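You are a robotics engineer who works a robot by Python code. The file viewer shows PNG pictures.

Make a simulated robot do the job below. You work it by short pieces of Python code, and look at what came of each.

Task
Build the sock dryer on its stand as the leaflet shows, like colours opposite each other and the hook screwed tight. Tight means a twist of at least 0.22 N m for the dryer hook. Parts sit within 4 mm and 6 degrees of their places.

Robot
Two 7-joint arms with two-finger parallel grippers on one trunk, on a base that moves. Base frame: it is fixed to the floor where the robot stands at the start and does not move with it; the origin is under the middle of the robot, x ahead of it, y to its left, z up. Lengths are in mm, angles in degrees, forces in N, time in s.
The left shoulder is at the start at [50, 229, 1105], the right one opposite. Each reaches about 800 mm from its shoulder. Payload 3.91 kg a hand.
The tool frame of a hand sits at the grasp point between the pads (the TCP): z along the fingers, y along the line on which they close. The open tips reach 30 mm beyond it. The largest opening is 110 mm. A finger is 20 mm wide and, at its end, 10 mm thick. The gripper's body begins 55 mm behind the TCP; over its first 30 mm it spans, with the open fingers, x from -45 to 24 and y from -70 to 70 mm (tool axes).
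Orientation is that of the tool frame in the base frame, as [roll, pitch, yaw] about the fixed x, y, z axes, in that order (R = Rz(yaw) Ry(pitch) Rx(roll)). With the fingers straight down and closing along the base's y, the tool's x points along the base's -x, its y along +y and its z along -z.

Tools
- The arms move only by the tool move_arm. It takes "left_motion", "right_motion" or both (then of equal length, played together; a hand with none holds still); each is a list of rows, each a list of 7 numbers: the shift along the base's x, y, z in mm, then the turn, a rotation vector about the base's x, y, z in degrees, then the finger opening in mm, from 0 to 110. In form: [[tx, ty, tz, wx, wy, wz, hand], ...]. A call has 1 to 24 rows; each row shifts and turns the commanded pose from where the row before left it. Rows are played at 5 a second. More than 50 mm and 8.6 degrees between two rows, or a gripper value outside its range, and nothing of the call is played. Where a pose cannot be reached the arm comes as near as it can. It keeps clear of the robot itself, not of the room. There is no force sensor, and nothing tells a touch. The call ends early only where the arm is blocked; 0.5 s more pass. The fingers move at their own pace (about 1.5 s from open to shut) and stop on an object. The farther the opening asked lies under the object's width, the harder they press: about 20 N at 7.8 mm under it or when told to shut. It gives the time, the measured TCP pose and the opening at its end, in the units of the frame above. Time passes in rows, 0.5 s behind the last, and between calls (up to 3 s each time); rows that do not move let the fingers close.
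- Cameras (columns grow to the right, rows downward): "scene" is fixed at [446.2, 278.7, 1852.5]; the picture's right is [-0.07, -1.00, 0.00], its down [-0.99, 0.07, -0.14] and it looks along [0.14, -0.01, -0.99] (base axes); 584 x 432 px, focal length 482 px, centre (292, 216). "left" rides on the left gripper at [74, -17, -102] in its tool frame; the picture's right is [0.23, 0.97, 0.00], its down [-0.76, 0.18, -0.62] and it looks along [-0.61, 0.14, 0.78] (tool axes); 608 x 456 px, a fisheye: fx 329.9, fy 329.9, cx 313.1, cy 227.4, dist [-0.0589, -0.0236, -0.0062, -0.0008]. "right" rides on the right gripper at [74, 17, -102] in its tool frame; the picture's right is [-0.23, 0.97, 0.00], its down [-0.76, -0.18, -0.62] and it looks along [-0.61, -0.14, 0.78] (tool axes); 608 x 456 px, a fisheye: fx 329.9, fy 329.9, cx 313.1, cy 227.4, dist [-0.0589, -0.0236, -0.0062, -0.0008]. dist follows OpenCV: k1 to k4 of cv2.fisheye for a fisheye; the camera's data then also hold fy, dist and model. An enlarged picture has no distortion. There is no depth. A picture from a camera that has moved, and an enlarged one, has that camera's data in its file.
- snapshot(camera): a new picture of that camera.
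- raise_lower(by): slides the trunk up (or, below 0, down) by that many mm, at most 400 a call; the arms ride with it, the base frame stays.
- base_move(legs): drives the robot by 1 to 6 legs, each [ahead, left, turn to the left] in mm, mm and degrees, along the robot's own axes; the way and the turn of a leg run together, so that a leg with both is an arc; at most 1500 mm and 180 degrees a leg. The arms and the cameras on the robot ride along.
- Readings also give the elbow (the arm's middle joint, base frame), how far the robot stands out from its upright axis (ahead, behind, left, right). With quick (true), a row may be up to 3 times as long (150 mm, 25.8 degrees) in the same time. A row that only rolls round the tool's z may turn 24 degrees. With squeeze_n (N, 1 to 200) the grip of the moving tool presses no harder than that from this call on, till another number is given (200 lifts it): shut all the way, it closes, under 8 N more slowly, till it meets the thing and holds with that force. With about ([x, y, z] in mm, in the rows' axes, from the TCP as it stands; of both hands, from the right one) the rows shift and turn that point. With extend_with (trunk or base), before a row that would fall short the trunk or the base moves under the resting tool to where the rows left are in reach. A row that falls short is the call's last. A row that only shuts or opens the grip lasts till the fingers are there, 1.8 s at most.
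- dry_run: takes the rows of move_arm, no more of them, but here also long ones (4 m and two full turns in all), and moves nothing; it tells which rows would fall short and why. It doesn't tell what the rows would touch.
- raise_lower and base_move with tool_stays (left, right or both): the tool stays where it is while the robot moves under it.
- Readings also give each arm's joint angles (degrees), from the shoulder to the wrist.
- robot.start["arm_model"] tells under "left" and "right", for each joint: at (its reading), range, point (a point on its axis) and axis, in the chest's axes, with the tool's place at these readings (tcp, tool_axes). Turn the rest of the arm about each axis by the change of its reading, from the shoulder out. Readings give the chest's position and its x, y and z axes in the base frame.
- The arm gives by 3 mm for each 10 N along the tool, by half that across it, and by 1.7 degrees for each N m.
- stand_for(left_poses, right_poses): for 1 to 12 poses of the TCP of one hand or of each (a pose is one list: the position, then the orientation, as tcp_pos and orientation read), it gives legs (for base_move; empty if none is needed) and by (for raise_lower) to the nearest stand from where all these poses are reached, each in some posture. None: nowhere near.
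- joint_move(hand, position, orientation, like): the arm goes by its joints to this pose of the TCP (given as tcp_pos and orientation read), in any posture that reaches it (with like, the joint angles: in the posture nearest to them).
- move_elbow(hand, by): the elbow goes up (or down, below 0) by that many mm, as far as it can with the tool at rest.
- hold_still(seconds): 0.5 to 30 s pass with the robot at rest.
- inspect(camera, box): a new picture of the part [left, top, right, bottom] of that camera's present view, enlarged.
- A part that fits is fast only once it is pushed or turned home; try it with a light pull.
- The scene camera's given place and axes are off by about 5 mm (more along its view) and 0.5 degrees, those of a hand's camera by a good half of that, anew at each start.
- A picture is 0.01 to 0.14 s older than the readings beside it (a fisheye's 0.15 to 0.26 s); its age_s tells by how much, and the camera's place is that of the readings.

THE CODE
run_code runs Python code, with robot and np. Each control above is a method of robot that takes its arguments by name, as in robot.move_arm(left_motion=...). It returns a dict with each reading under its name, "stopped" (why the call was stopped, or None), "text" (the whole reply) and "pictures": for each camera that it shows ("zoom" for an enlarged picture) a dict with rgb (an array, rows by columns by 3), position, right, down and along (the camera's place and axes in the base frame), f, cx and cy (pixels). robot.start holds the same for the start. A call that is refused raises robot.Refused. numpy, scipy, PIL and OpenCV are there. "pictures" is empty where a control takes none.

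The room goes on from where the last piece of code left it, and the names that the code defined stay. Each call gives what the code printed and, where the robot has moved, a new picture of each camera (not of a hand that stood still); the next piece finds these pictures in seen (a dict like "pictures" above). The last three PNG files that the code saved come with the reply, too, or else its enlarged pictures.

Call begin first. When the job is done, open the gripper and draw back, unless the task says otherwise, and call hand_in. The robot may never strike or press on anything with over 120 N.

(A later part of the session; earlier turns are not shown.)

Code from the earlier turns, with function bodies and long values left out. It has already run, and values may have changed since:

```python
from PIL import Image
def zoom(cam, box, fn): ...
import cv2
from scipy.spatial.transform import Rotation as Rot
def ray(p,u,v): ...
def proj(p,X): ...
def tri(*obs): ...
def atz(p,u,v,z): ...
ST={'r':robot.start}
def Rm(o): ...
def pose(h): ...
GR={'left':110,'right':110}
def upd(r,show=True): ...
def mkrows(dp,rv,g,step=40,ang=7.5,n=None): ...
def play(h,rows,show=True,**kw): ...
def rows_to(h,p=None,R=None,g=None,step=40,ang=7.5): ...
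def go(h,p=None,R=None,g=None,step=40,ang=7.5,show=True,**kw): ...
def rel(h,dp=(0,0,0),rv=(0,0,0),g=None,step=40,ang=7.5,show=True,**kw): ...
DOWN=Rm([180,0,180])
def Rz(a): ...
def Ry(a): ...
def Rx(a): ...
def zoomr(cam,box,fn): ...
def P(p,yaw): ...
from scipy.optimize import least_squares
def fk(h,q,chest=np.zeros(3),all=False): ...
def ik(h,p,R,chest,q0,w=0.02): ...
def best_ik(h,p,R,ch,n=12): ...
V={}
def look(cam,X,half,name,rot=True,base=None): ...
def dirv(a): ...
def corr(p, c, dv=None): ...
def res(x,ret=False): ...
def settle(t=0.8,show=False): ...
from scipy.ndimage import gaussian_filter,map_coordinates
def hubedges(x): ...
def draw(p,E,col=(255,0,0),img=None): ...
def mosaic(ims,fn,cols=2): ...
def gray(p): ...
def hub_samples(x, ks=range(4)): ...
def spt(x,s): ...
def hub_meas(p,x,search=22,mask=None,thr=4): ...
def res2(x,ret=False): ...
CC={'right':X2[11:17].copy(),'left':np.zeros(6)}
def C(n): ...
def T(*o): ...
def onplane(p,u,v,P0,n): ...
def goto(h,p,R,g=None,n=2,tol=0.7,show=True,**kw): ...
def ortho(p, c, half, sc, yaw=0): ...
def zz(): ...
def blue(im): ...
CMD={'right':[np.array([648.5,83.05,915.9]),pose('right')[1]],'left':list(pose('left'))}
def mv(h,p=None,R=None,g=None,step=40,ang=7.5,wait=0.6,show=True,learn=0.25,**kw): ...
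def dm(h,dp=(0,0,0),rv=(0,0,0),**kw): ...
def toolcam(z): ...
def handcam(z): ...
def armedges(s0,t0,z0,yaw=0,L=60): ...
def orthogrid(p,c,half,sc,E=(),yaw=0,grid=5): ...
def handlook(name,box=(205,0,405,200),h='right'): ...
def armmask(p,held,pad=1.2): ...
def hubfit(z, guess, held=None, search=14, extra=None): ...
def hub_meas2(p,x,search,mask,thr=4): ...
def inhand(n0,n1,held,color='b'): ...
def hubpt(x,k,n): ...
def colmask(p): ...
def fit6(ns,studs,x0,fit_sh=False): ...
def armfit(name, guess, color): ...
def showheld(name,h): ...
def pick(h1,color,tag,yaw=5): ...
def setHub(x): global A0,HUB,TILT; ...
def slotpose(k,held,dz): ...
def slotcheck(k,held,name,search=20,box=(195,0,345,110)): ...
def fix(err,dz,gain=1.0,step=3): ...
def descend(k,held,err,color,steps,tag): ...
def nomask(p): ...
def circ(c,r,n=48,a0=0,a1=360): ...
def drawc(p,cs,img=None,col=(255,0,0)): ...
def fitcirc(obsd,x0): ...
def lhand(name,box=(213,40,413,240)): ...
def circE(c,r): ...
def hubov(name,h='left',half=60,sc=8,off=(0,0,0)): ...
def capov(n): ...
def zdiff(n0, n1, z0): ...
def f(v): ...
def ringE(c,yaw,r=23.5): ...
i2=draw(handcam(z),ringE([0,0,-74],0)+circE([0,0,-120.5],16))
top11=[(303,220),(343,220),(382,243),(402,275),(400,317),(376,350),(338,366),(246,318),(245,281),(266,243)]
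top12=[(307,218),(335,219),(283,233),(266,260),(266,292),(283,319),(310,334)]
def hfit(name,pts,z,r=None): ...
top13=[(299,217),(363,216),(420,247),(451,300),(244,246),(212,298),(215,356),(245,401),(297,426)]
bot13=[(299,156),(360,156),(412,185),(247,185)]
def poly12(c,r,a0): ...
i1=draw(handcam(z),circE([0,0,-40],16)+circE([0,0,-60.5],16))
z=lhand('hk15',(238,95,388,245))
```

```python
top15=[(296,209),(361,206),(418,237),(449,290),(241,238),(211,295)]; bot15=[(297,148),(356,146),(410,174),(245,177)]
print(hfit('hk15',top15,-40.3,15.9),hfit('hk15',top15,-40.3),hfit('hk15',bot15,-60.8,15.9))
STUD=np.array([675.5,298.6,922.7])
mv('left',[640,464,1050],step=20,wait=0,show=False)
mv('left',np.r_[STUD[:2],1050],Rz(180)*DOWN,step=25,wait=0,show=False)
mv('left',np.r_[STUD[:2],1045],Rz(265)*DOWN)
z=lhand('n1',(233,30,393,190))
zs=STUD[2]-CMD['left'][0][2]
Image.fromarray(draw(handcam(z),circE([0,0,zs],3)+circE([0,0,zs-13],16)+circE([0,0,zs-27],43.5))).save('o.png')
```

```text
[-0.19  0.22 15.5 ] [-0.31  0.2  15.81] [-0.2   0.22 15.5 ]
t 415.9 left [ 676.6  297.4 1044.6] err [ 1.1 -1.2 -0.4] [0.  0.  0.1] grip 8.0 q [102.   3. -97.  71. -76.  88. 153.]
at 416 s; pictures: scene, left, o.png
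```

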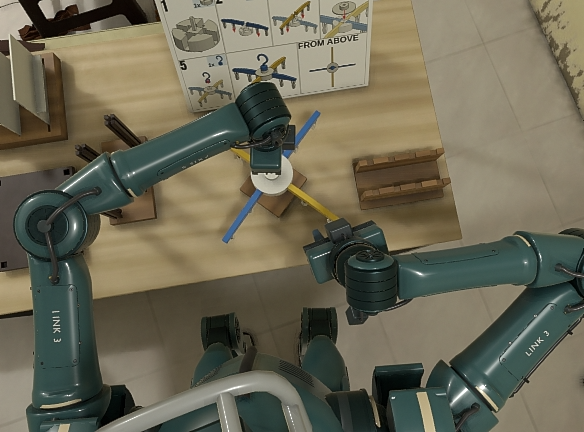

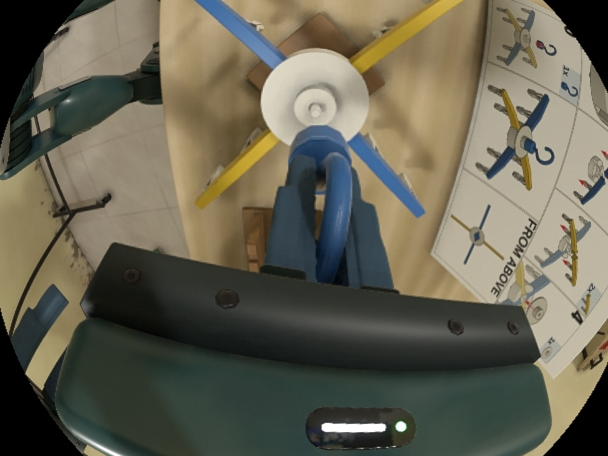

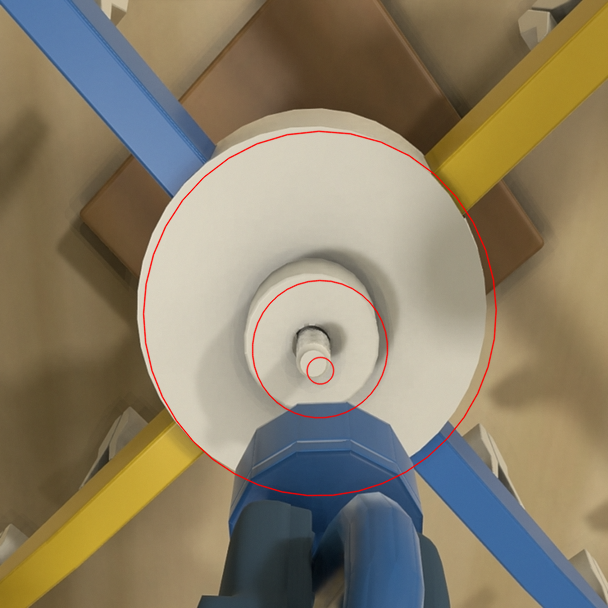

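```python
def rimfit(name,guess,r,h='left',angs=None,search=2.5,zsig=0.7):
    p=handcam(V[name]); im=p['rgb'].astype(float); g=gaussian_filter(im[...,2],1.0); bl=cv2.dilate(((im[...,2]-im[...,0])>10).astype(np.uint8),np.ones((7,7),np.uint8))
    angs=np.arange(0,360,4) if angs is None else angs; c=np.array(guess,float)
    for sr in(search,0.8):
        pts=[]
        for a in angs:
            rs=r+np.arange(-sr-.3,sr+.31,.05); uv=proj(p,c+rs[:,None]*dirv(a))
            if uv.min()<2 or uv.max()>605 or bl[uv[:,1].astype(int),uv[:,0].astype(int)].any(): continue
            v=map_coordinates(g,[uv[:,1],uv[:,0]],order=1); d=v[:-12]-v[12:]; j=d.argmax()
            if d[j]>6: pts.append(uv[j+6])
        def f(v): return np.r_[[np.linalg.norm(onplane(p,u,w,v,np.array([0,0,1.]))[:2]-v[:2])-r for u,w in pts]]/0.15
        s=least_squares(lambda v:np.r_[f(v),(v[2]-guess[2])/zsig*2],c,loss='cauchy'); c=s.x
    return c.round(2),len(pts),np.median(np.abs(f(c))*.15).round(2)
print('disc',rimfit('n1',[-1.3,-1.5,zs-27],43.5)); print('boss',rimfit('n1',[-1.3,-1.5,zs-13],16))
Image.fromarray(orthogrid(handcam(V['n1']),np.array([0,0,zs]),12,25,circE([0,0,zs],3),grid=2)).save('o.png')
# observer pose
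ch=np.array(ST['r']['chest position']); qr=np.array(ST['r']['right_joint angles'])
tc=toolcam(V['g1']); vdir=ray(tc,*proj(tc,tc['position']+100*(tc['along']-0.3*tc['down']))[0])[1]
out=[]
for az in(-85,-100,-70):
  for el in(10,18):
    Cc=np.r_[STUD[:2],915]+260*(np.cos(np.radians(el))*dirv(az)+[0,0,np.sin(np.radians(el))]); w=np.r_[STUD[:2],915]-Cc; w/=np.linalg.norm(w)
    R0=Rot.align_vectors([w],[vdir])[0]
    for ph in range(0,360,30):
        R=Rot.from_rotvec(w*np.radians(ph))*R0; p=Cc-R.apply(tc['position'])
        low=min((p+R.apply([x,y,z]))[2] for x,y,z in[(-45,70,-55),(-45,-70,-55),(24,70,-55),(24,-70,-55),(0,25,30),(0,-25,30),(90,17,-110),(0,0,-240)])
        q,e,mg=ik('right',p,R,ch,qr)
        if e<1 and mg>8 and low>895: out.append((az,el,ph,p.round(),R.as_euler('xyz',degrees=True).round(),q.round(),round(mg),round(low)))
for o in out: print(o)
```

```text
disc (array([  -0.01,   -2.04, -152.57]), 64, np.float64(0.04))
boss (array([   0.01,   -2.  , -139.31]), 75, np.float64(0.08))
at 416 s; pictures: o.png
```

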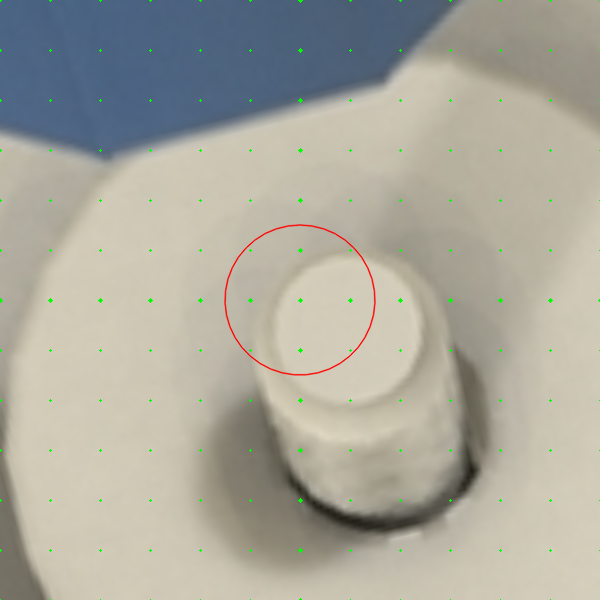

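```python
print('disc',rimfit('n1',[-1.,-2.2,zs-27],43.0)); print('boss',rimfit('n1',[-1.,-2.2,zs-13],15.75))
out=[]
for az in(-85,-105,-65):
  for el,dist in((12,260),(18,300),(12,330)):
    Cc=np.r_[STUD[:2],915]+dist*(np.cos(np.radians(el))*dirv(az)+[0,0,np.sin(np.radians(el))]); w=np.r_[STUD[:2],915]-Cc; w/=np.linalg.norm(w)
    R0=Rot.align_vectors([w],[vdir])[0]
    for ph in range(0,360,30):
        R=Rot.from_rotvec(w*np.radians(ph))*R0; p=Cc-R.apply(tc['position'])
        low=min((p+R.apply([x,y,z]))[2] for x,y,z in[(-45,70,-55),(-45,-70,-55),(24,70,-55),(24,-70,-55),(0,25,30),(0,-25,30),(90,17,-110),(45,0,-190),(-45,0,-190),(0,45,-190),(0,-45,-190)])
        if low<895: continue
        for q0 in(qr,np.array([80,50,-100,90,70,-70,0.]),np.array([80,50,-100,90,-90,70,120.])):
            q,e,mg=ik('right',p,R,ch,q0)
            if e<1 and mg>8: out.append((az,el,dist,ph,p.round(),R.as_euler('xyz',degrees=True).round(),q.round(),round(mg),round(low)))
for o in sorted(out,key=lambda o:-o[7])[:14]: print(o)
```

```text
disc (array([  -0.86,   -2.24, -149.61]), 64, np.float64(0.05))
boss (array([  -1.19,   -2.29, -135.35]), 75, np.float64(0.08))
(-85, 12, 260, 90, array([677., 165., 971.]), array([-137.,   43.,  -40.]), array([ 60.,  57., -68.,  92., -52.,  59.,  73.]), 52, 943)
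(-85, 18, 300, 90, array([678., 134., 997.]), array([-140.,   37.,  -41.]), array([ 66.,  61., -70.,  93., -55.,  63.,  73.]), 51, 966)
(-85, 12, 330, 30, array([665.,  91., 964.]), array([-105.,   -7.,  -15.]), array([ 35.,  67., -50.,  93., -30.,  52.,  -9.]), 51, 905)
(-85, 12, 330, 30, array([665.,  91., 964.]), array([-105.,   -7.,  -15.]), array([ 35.,  67., -50.,  93., -30.,  52.,  -9.]), 51, 905)
(-85, 12, 330, 60, array([671.,  94., 977.]), array([-117.,   20.,  -23.]), array([ 48.,  67., -57.,  93., -42.,  56.,  33.]), 51, 934)
(-105, 12, 330, 120, array([638., 100., 984.]), array([ 146.,   53., -133.]), array([ 67.,  70., -79.,  95., -38.,  62., 119.]), 49, 960)
(-85, 12, 330, 90, array([683.,  97., 986.]), array([-137.,   43.,  -40.]), array([ 64.,  62., -70.,  85., -45.,  67.,  65.]), 48, 958)
(-105, 12, 260, 120, array([655., 166., 969.]), array([ 146.,   53., -133.]), array([ 71.,  62., -85.,  96., -40.,  53., 123.]), 48, 946)
(-85, 12, 260, 60, array([665., 162., 963.]), array([-117.,   20.,  -23.]), array([  23.,   42.,  -17.,  100.,  101.,  -70., -127.]), 44, 920)
(-85, 12, 260, 60, array([665., 162., 963.]), array([-117.,   20.,  -23.]), array([ 45.,  61., -56., 100., -53.,  48.,  42.]), 44, 920)
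(-85, 12, 260, 120, array([692., 167., 973.]), array([-179.,   57.,  -79.]), array([ 72.,  50., -80.,  78., -43.,  71.,  94.]), 44, 956)
(-85, 18, 300, 30, array([661., 125., 974.]), array([-110.,  -12.,  -14.]), array([ 37.,  66., -49., 100., -42.,  46.,  -1.]), 44, 919)
(-85, 18, 300, 30, array([661., 125., 974.]), array([-110.,  -12.,  -14.]), array([ 37.,  66., -49., 100., -42.,  46.,  -1.]), 44, 919)
(-65, 12, 260, 60, array([708., 164., 955.]), array([-110.,    4.,    2.]), array([ 61.,  48., -71.,  70., -35.,  71.,   1.]), 44, 906)
at 416 s; pictures: none, as the robot has not moved
```

```python
qt=np.array([64,62,-70,85,-45,67,65.]); qr=np.array(ST['r']['right_joint angles'])
path=[fk('right',qr+(qt-qr)*t,ch) for t in np.linspace(0,1,23)]
for p,R in path[::3]: print(p.round())
pc,Rc=pose('right'); rows=[]
for p,R in path[1:]:
    rows+=mkrows(p-pc,(R*Rc.inv()).as_rotvec(degrees=True),30,45,8.4); pc,Rc=p,R
print(len(rows),robot.dry_run(right_motion=rows[:24])['text'])
```

```text
[ 518.  204. 1087.]
[ 533.  204. 1074.]
[ 550.  203. 1063.]
[ 569.  198. 1053.]
[ 593.  189. 1041.]
[ 619.  172. 1028.]
[ 647.  147. 1012.]
[675. 113. 992.]
44 every row is in reach
at 416 s; pictures: scene
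```

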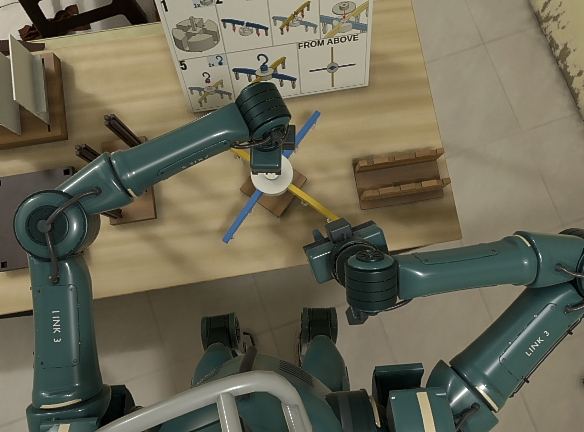

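```python
ts=np.linspace(0,1,31)
path=[fk('right',qr+(qt-qr)*t,ch) for t in ts]
pc,Rc=pose('right'); rows=[]
for t,(p,R) in list(zip(ts,path))[1:]:
    p=p+[0,-60*np.sin(np.pi*t)**.6 if t<1 else 0,0]
    rows+=mkrows(p-pc,(R*Rc.inv()).as_rotvec(degrees=True),30,45,8.4); pc,Rc=p,R
print(len(rows))
for i in range(0,len(rows),16):
    t_=robot.dry_run(right_motion=rows[i:i+16])['text']; print(t_)
    assert 'every row' in t_
    play('right',rows[i:i+16],show=False)
settle(show=True); CMD['right']=list(pose('right'))
def side(name,half=32,X=None):
    z=look('right',STUD+[0,0,0] if X is None else X,half,name,base=SB); return z
SB=robot.snapshot(camera='right')['pictures']['right']; SB['tcp']=pose('right'); SB=corr(SB,CC['right'])
def upright(z,X,hw=45,hh=45,sc=6):
    p=corr(z,CC['right']); d=np.array(X)-p['position']; d[2]=0; d/=np.linalg.norm(d); rt=np.cross(d,[0,0,1.])
    U,W=np.meshgrid(np.arange(-hw*sc,hw*sc)/sc,np.arange(-hh*sc,hh*sc)/sc)
    uv=proj(p,np.array(X)+U.reshape(-1,1)*rt-W.reshape(-1,1)*np.array([0,0,1.])).astype(np.float32).reshape(*U.shape,2)
    return cv2.remap(z['rgb'],uv[...,0],uv[...,1],cv2.INTER_CUBIC)
z=side('o1',110,STUD+[0,0,40]); Image.fromarray(upright(z,STUD+[0,0,40],100,100,3)).save('o.png')
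```

```text
60
every row is in reach
every row is in reach
every row is in reach
every row is in reach
t 430.5 stopped None
  left [676.5, 297.3, 1044.2] [-180.0, 0.0, 85.0] 8.0 [102.3, 2.7, -96.7, 71.1, -76.3, 88.5, 152.6]
  right [684.7, 97.2, 983.4] [-137.6, 44.0, -40.9] 29.9 [77.8, 63.2, -89.5, 84.5, -35.2, 63.0, 59.1]
at 430 s; pictures: scene, right, o1.png, o.png
```

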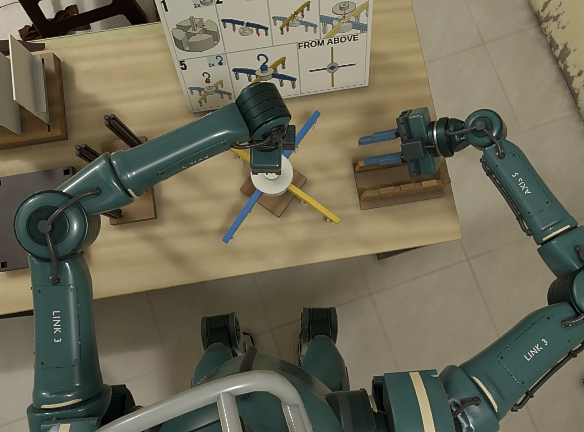

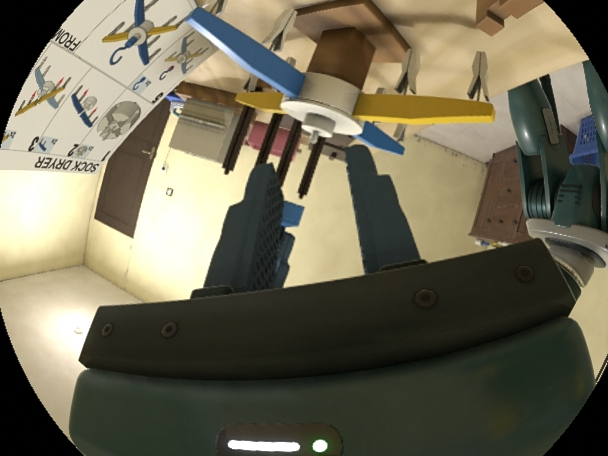

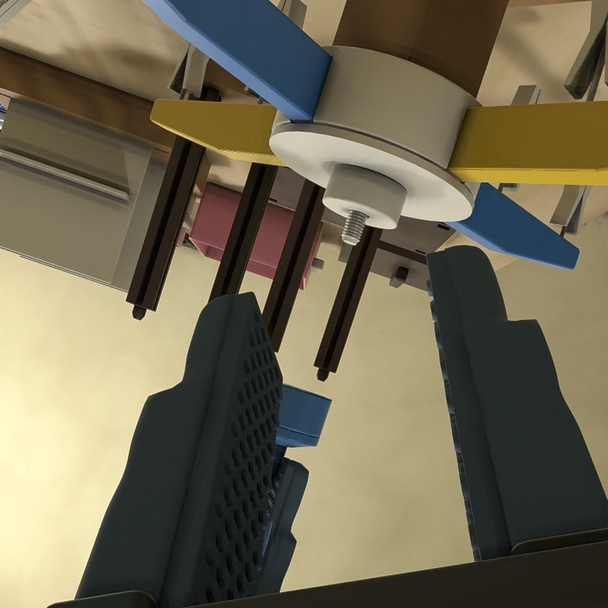

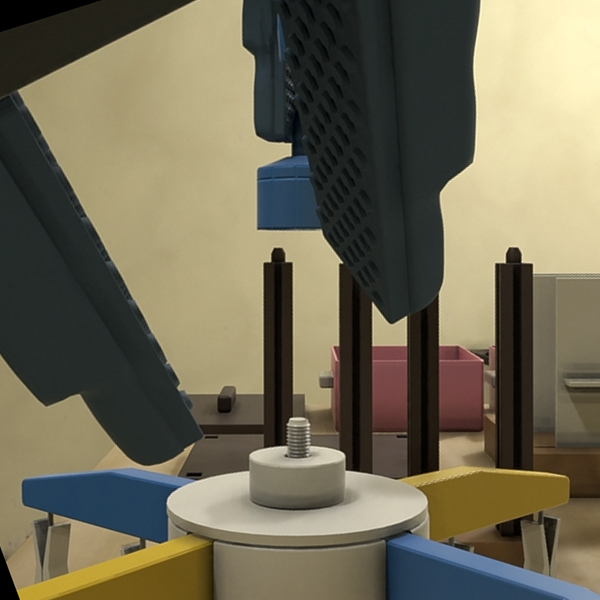

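```python
mv('right',g=100,learn=0,wait=0,show=False)
mv('left',np.r_[CMD['left'][0][:2]+[-2.0,1.13],989],step=10,learn=0)
NUT=np.array([-0.2,0.2,-60.8]); SOFF=Rz(265).apply([-0.25,0.35,0])
def capfit(name,guess=(0,0)):
    lhand(name,(233,40,393,200)); zc=895.7-CMD['left'][0][2]
    c,n,e=rimfit(name,[guess[0],guess[1],zc],43.0,zsig=1.5)
    RH=CMD['left'][1]*DOWN.inv(); so=RH.inv().apply(SOFF)
    print(name,'disc',c,n,e,'| stud-nut s,t',(c+so-NUT)[:2].round(2),'true TCP z',round(895.7-c[2],1),'cmd',CMD['left'][0][2].round(1))
    return c+so-NUT
def both(name):
    z=side(name+'s',45,STUD+[0,0,5]); return upright(z,STUD+[0,0,5],38,38,8)
e=capfit('n2'); mosaic([V['n2']['rgb'],both('n2')],'o.png')
```

```text
t 433.8 left [675.1 299.5 990.1] err [1.3 0.1 1.1] [0.  0.  0.1] grip 8.0 q [  98.    3. -100.   73.  -80.   83.  154.]
n2 disc [  1.38   0.01 -93.16] 57 0.04 | stud-nut s,t [1.33 0.16] true TCP z 988.9 cmd 989.0
at 434 s; pictures: scene, right, left, n2s.png, o.png
```

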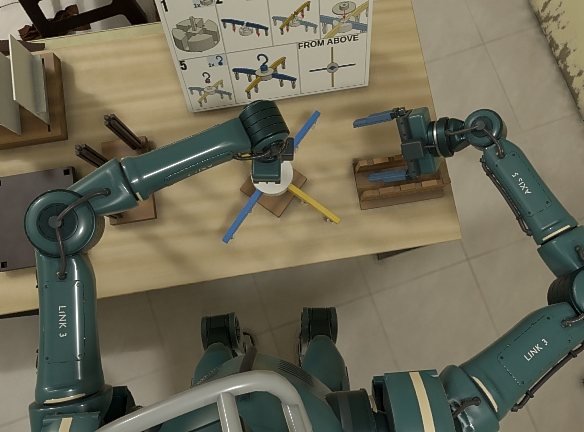

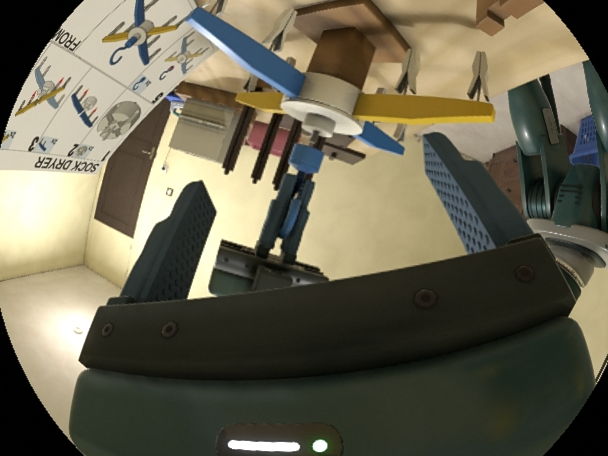

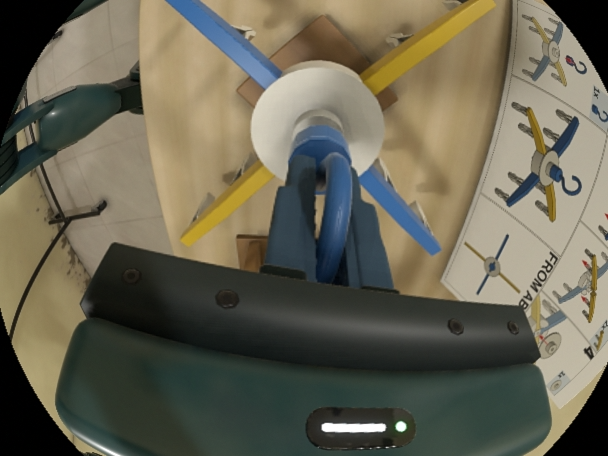

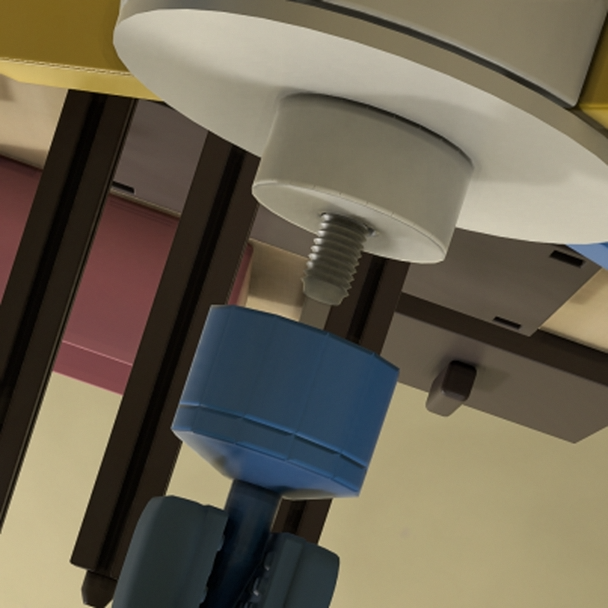

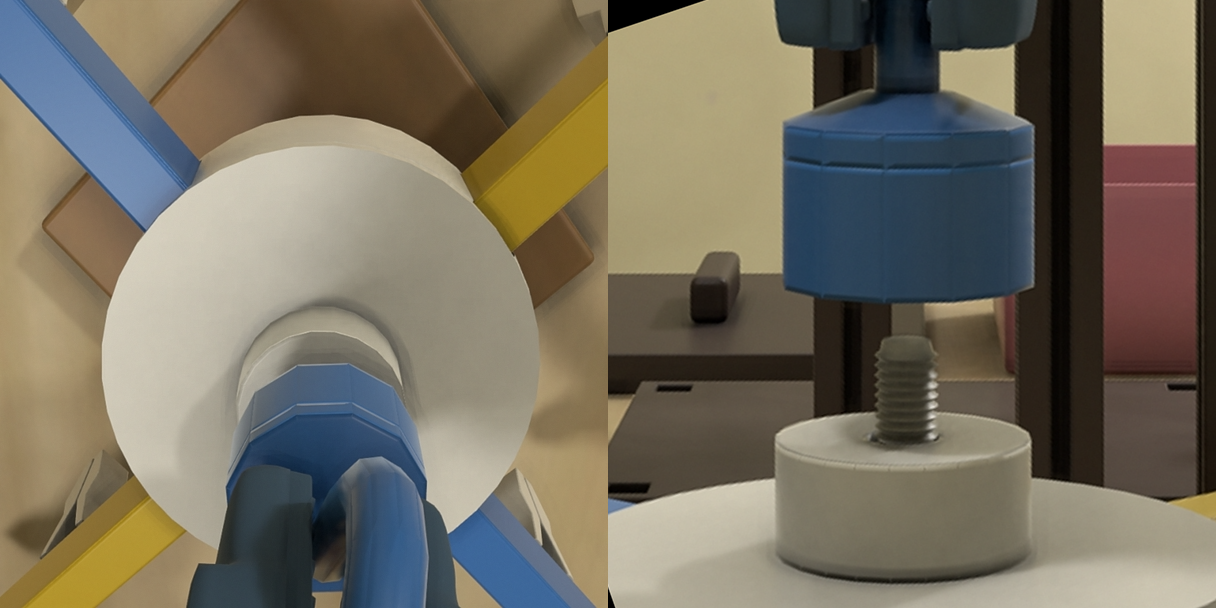

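```python
dm('left',[0,-1.3,-4],learn=0,step=2)
e=capfit('n3'); mosaic([V['n3']['rgb'],both('n3')],'o.png')
```

```text
t 435.5 left [674.7 298.6 984.4] err [ 0.9  0.5 -0.6] [0.  0.  0.1] grip 8.0 q [  97.    3. -100.   73.  -80.   83.  154.]
n3 disc [ -0.26   0.35 -88.92] 57 0.04 | stud-nut s,t [-0.31  0.5 ] true TCP z 984.6 cmd 985.0
at 435 s; pictures: scene, left, n3s.png, o.png
```

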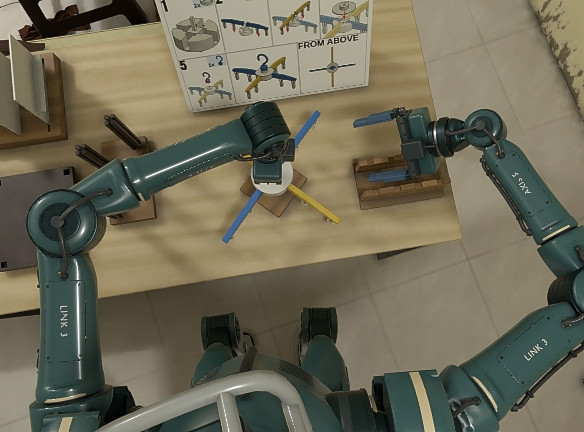

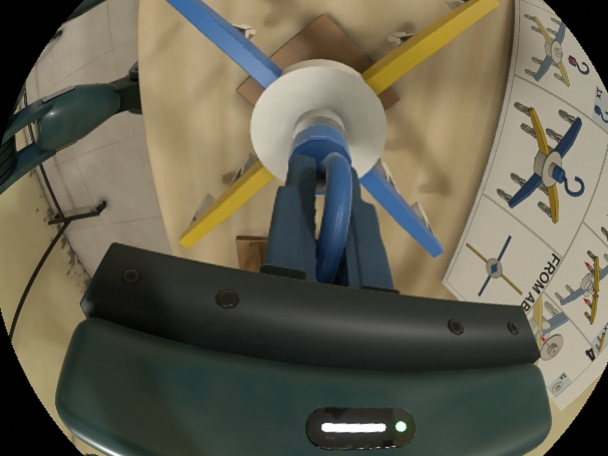

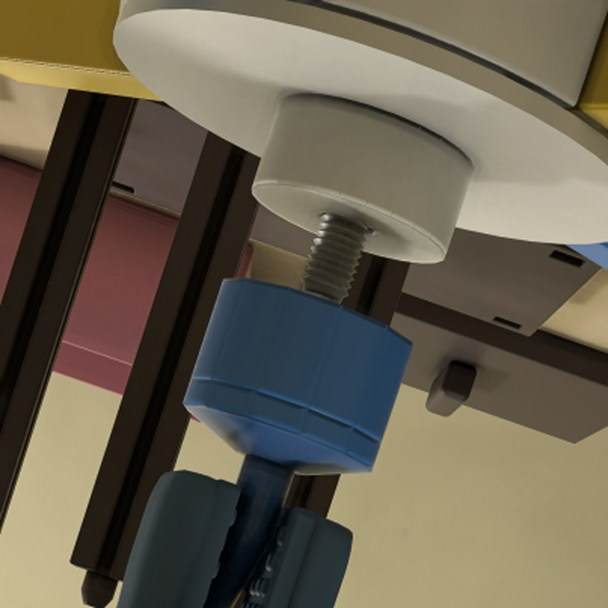

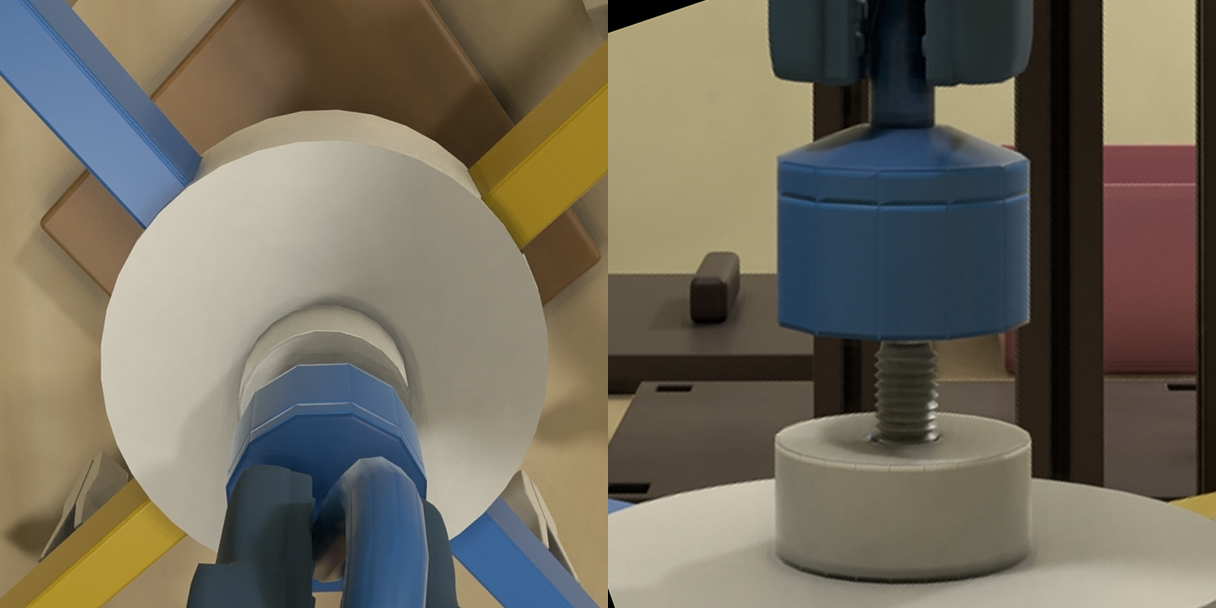

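```python
def gap(name):
    im=both(name); f=im.astype(np.float32); m=(f[...,2]-f[...,0])/(f.sum(2)+20)
    col=m[:,270:330].mean(1); ys=np.where(col[150:520]>0.12)[0]+150; y=ys.max()
    y=y+(col[y]-0.12)/(col[y]-col[y+1]+1e-6)
    row=m[int(y)-70:int(y)-40].mean(0); xs=np.where(row[140:470]>0.12)[0]+140
    return round(14.2-(y-339)/8.45,2),round((xs.min()+xs.max())/2/8-299/8,2),im
g0,x0_,im=gap('n4'); print(g0,x0_)
last=g0; ims=[]
for i in range(5):
    dm('left',[0.1,0,-2],learn=0,step=1)
    g,xo,im=gap('n4'); print('gap',g,'x',xo); ims.append(im)
    if last-g<0.7: break
    last=g
e=capfit('n5'); mosaic([V['n5']['rgb'],ims[-1]],'o.png')
```

```text
14.22 -0.81
t 436.7 left [674.1 298.7 982.8] err [ 0.2  0.6 -0.2] [ 0.  0. -0.] grip 8.0 q [  97.    3. -100.   73.  -80.   83.  154.]
gap 12.72 x -0.81
t 438.0 left [674.2 298.9 981.3] err [0.2 0.8 0.3] [ 0.  0. -0.] grip 8.0 q [  97.    3. -100.   73.  -80.   82.  154.]
gap 10.52 x -0.81
t 439.4 left [675.7 298.5 979.6] err [1.6 0.4 0.6] [ 0.  0. -0.] grip 8.0 q [  96.    3. -101.   73.  -81.   82.  154.]
gap 8.21 x -0.75
t 440.8 left [675.4 297.5 977.3] err [ 1.2 -0.6  0.3] [-0.  -0.1 -0. ] grip 8.0 q [  96.    3. -101.   73.  -81.   82.  154.]
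gap 6.47 x -0.62
t 442.1 left [675.4 297.5 977.3] err [ 1.1 -0.6  2.3] [-0.  -0.1  0.1] grip 8.0 q [  96.    3. -101.   73.  -81.   82.  154.]
gap 6.48 x -0.56
n5 disc [ -0.44  -0.21 -81.32] 55 0.04 | stud-nut s,t [-0.49 -0.06] true TCP z 977.0 cmd 975.0
at 442 s; pictures: scene, left, n4s.png, o.png
```

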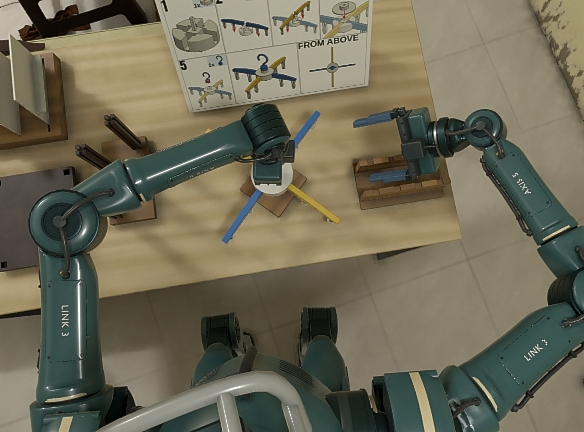

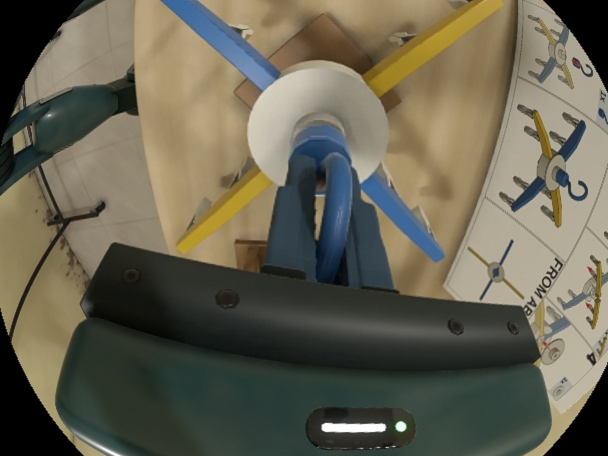

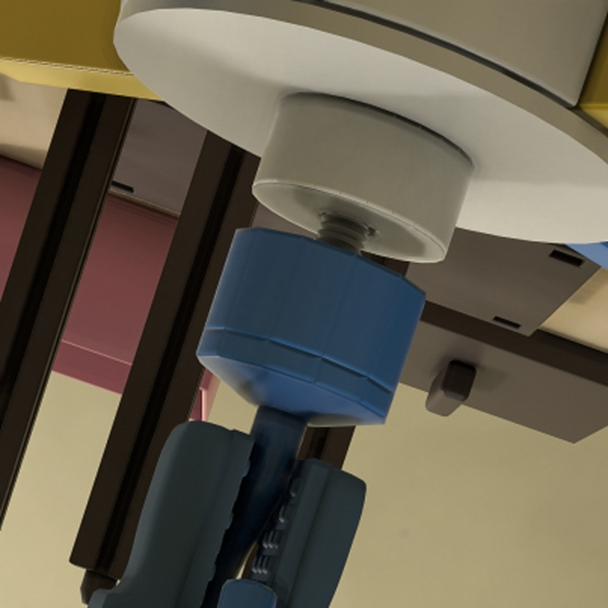

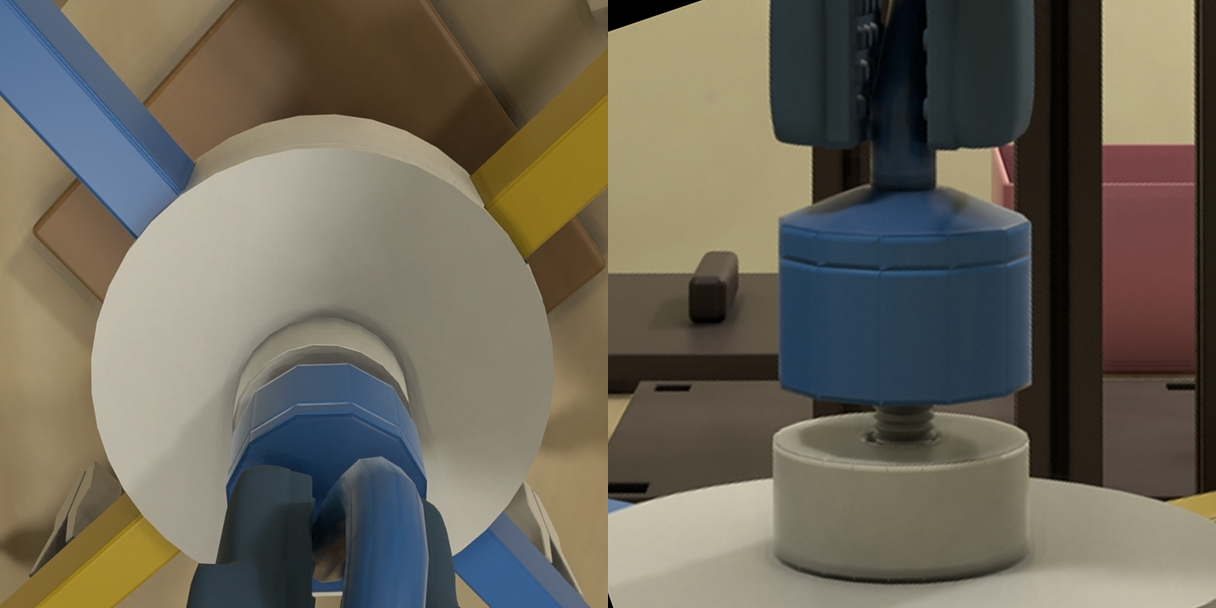

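```python
YAW=265.
def turn(a,dz=0,ang=7.5,g=None,wait=0.6,show=False):
    global YAW
    n=int(np.ceil(abs(a)/ang)); rows=mkrows(np.array([0,0,dz],float),np.array([0,0,a],float),GR['left'] if g is None else g,n=n)
    r=play('left',rows,False)
    if wait: settle(wait)
    YAW+=a; CMD['left']=[CMD['left'][0]+[0,0,dz],Rz(a)*CMD['left'][1]]
    pm,Rmm=pose('left'); er=(Rmm*CMD['left'][1].inv()).as_rotvec(degrees=True)
    if show or r['stopped']: print('yaw',YAW,'err',(pm-CMD['left'][0]).round(1),er.round(2),'grip',ST['r']['left_grip_width'],'j7',ST['r']['left_joint angles'][6],r['stopped'])
    return r
def dryer(name):
    # blue arm tip seen by the resting right camera
    z=robot.inspect(camera='right',box=[170,0,290,100])['pictures']['zoom']; f=z['rgb'].astype(np.float32)
    m=((f[...,2]-f[...,0])/(f.sum(2)+20))>0.12
    m=cv2.morphologyEx(m.astype(np.uint8),cv2.MORPH_OPEN,np.ones((9,9),np.uint8)); n,lab,stt,cen=cv2.connectedComponentsWithStats(m); k=1+stt[1:,4].argmax()
    V[name]=z; return cen[k].round(1)
print('dryer',dryer('d0'))
for i in range(3):
    turn(-90,dz=-0.3,show=True); g,xo,im=gap('n6'); print('gap',g,'x',xo,'dryer',dryer('d1'))
e=capfit('n7'); mosaic([V['n7']['rgb'],im],'o.png')
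```

```text
dryer [401.8 357.7]
yaw 175.0 err [ 1.2 -0.5  2.1] [-0.01 -0.1  -0.02] grip 8.0 j7 64.4 None
gap 6.03 x -0.5 dryer [403.1 356.3]
yaw 85.0 err [ 1.1 -0.2  2.1] [-0.2   0.02 -0.12] grip 8.0 j7 -25.7 None
gap 5.43 x -0.25 dryer [406.6 351.7]
yaw -5.0 err [0.7 0.2 2. ] [-0.1   0.01  0.07] grip 8.0 j7 -115.4 None
gap 5.12 x -0.5 dryer [410.4 352.2]
n7 disc [ -0.9    0.18 -79.84] 60 0.05 | stud-nut s,t [-0.35  0.23] true TCP z 975.5 cmd 974.1
at 452 s; pictures: scene, left, n6s.png, o.png
```

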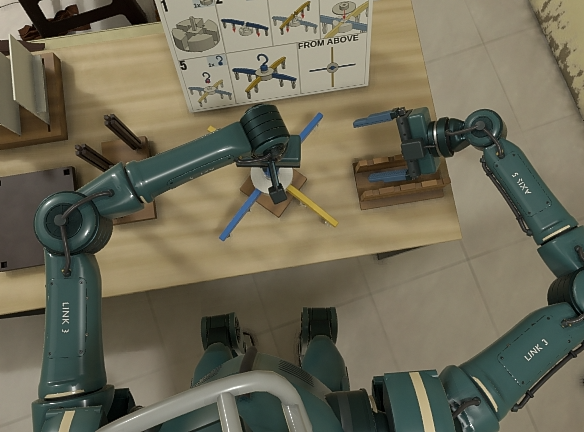

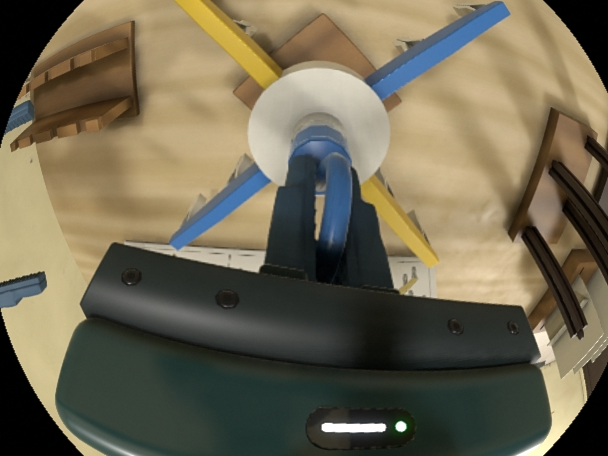

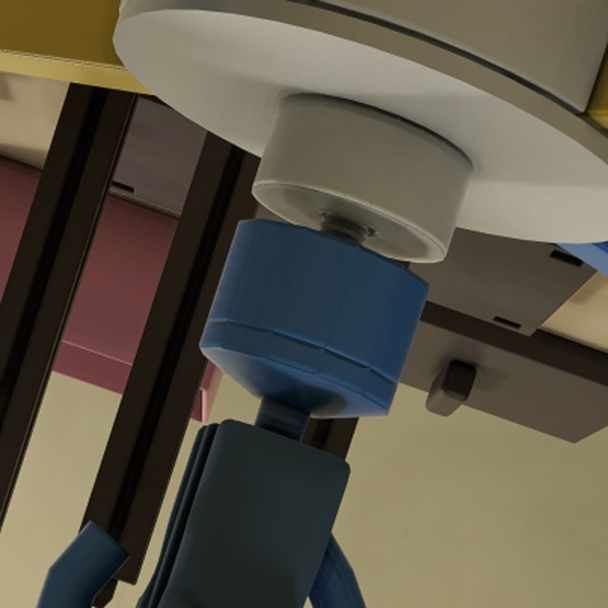

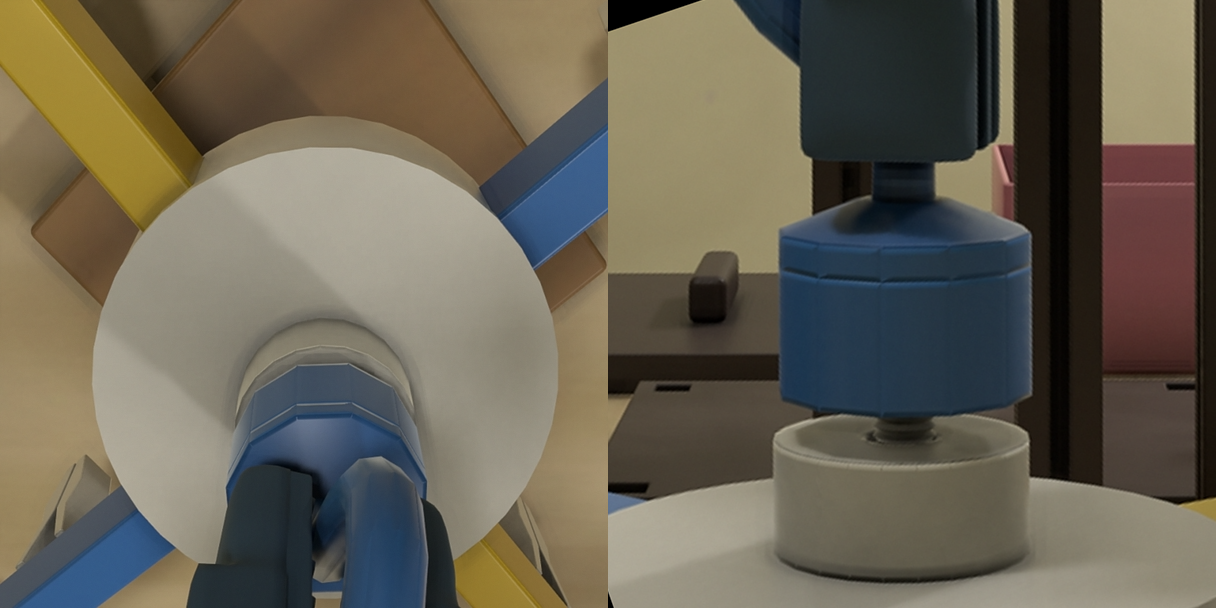

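```python
def grip(g,wait=0.3):
    play('left',[[0,0,0,0,0,0,float(g)]],False)
    if wait: settle(wait)
    return ST['r']['left_grip_width']
dm('left',[0,0,1.4],learn=0,wait=0,show=False)
print('open',grip(72))
assert ST['r']['left_grip_width']>69
g,xo,im1=gap('n8'); print('gap free',g,xo)
turn(180,show=True)
z=lhand('n9',(213,60,413,260)); zc=-(CMD['left'][0][2]-(909.7+g+67.8))
i2=draw(handcam(z),ringE([0,0,zc],0))
mosaic([im1,i2],'o.png')
```

```text
Traceback (most recent call last):
  File "code99", line 7, in <module>
    print('open',grip(72))
                 ~~~~^^^^
  File "code99", line 4, in grip
    if wait: settle(wait)
             ~~~~~~^^^^^^
  File "code17", line 2, in settle
    def settle(t=0.8,show=False): return upd(robot.hold_still(seconds=t),show)
                                             ~~~~~~~~~~~~~~~~^^^^^^^^^^^
Refused: 0.3 is not a number from 0.5 to 30
at 454 s; pictures: scene, left
```

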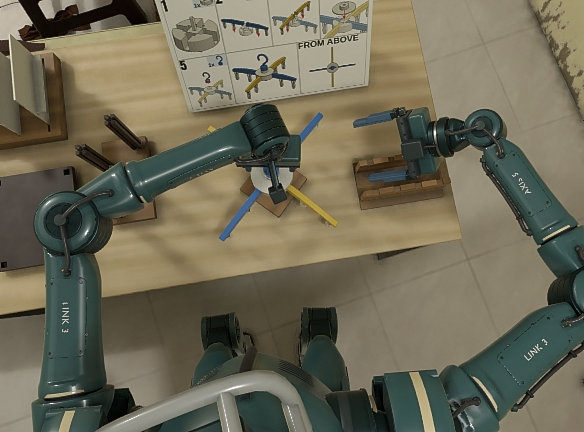

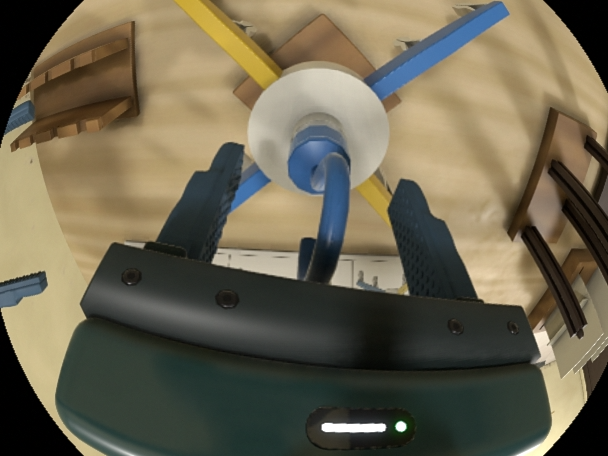

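```python
def grip(g,wait=0.5):
    play('left',[[0,0,0,0,0,0,float(g)]],False)
    if wait: settle(wait)
    return ST['r']['left_grip_width']
settle(0.5); print(ST['r']['left_grip_width']); assert ST['r']['left_grip_width']>69
g,xo,im1=gap('n8'); print('gap free',g,xo)
turn(180,show=True)
z=lhand('n9',(213,60,413,260)); zc=-(CMD['left'][0][2]-(909.7+g+67.8))
i2=draw(handcam(z),ringE([0,0,zc],0))
mosaic([im1,i2],'o.png')
```

```text
72.1
gap free 5.03 -0.38
yaw 175.0 err [ 0.3 -0.5  0.4] [ 0.   -0.    0.07] grip 72.1 j7 64.3 None
at 460 s; pictures: scene, left, n8s.png, o.png
```

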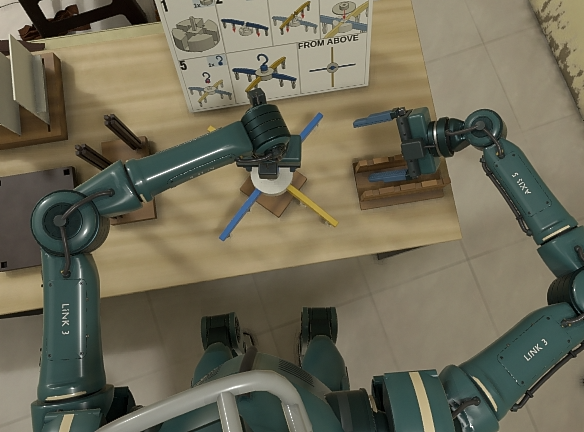

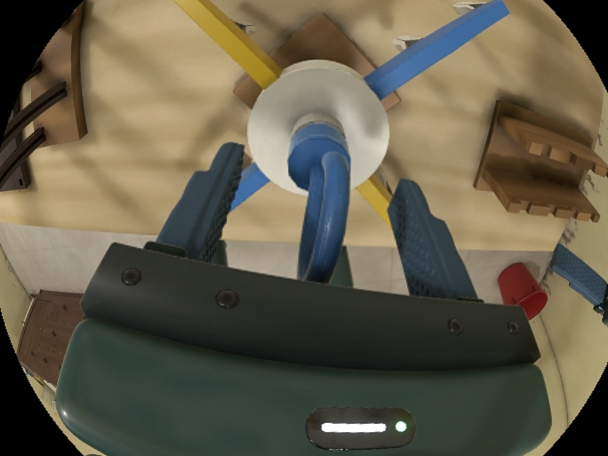

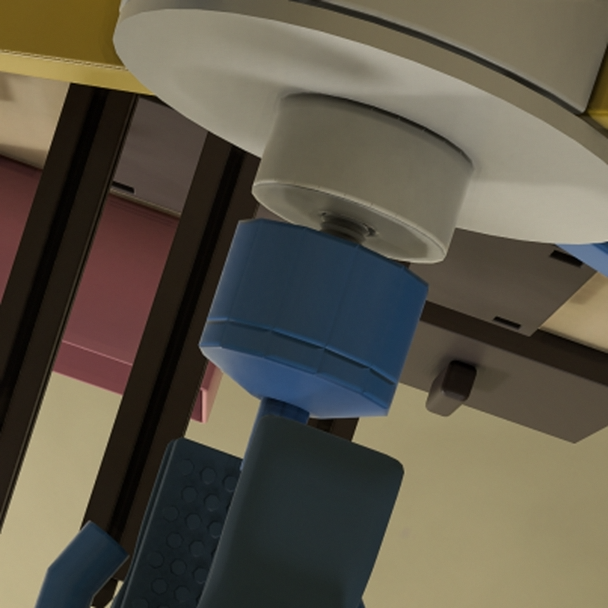

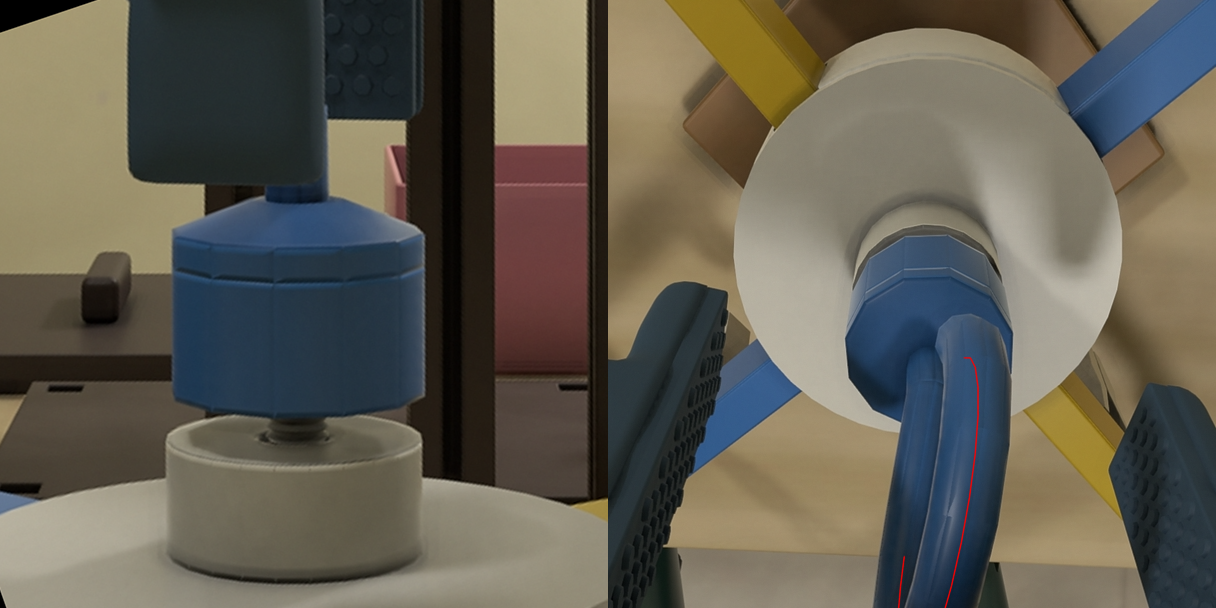

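```python
def close_on():
    grip(14,0); w=grip(0,0.5); return w
def stroke(last):
    w=close_on(); print('closed',w); assert w<9.5
    dm('left',[0,0,-0.5],learn=0,wait=0,show=False)
    for i in range(2):
        turn(-90,dz=-0.5,show=True); g,xo,im=gap('n6'); d=dryer('d1'); print('  gap',g,'x',xo,'dryer',d)
        assert abs(d[0]-410)<12, 'dryer turned'
    dm('left',[0,0,0.5],learn=0,wait=0,show=False)
    assert grip(72)>69
    turn(180)
    return g,im
for k in range(3):
    g,im=stroke(g)
e=capfit('n7'); mosaic([V['n7']['rgb'],gap('n6')[2]],'o.png')
```

```text
closed 7.8
yaw 85.0 err [1.  0.4 0.5] [ 0.    0.   -0.13] grip 7.8 j7 -25.6 None
  gap 4.59 x -0.31 dryer [411.  349.6]
yaw -5.0 err [0.9 0.8 2. ] [ 0.1  -0.01 -0.02] grip 7.8 j7 -115.5 None
  gap 3.98 x -0.31 dryer [412.  348.7]
closed 7.8
yaw 85.0 err [0.7 0.1 1.8] [ 0.2  -0.02 -0.12] grip 7.8 j7 -25.4 None
  gap 3.59 x -0.38 dryer [411.6 349.3]
yaw -5.0 err [0.9 0.3 3.3] [-0.12 -0.19 -0.13] grip 7.8 j7 -115.4 None
  gap 3.15 x -0.56 dryer [411.6 353.2]
closed 8.0
yaw 85.0 err [-0.1  1.4  3.6] [-0.   -0.   -0.13] grip 8.0 j7 -25.4 None
  gap 3.08 x -0.25 dryer [411.4 353.7]
yaw -5.0 err [0.3 0.1 3.7] [ 0.11  0.09 -0.23] grip 8.0 j7 -115.7 None
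  gap 2.28 x -0.06 dryer [411.9 350.4]
n7 disc [ -1.15   0.26 -79.59] 65 0.06 | stud-nut s,t [-1.3  -0.19] true TCP z 975.3 cmd 972.5
at 512 s; pictures: scene, n6s.png, o.png
```

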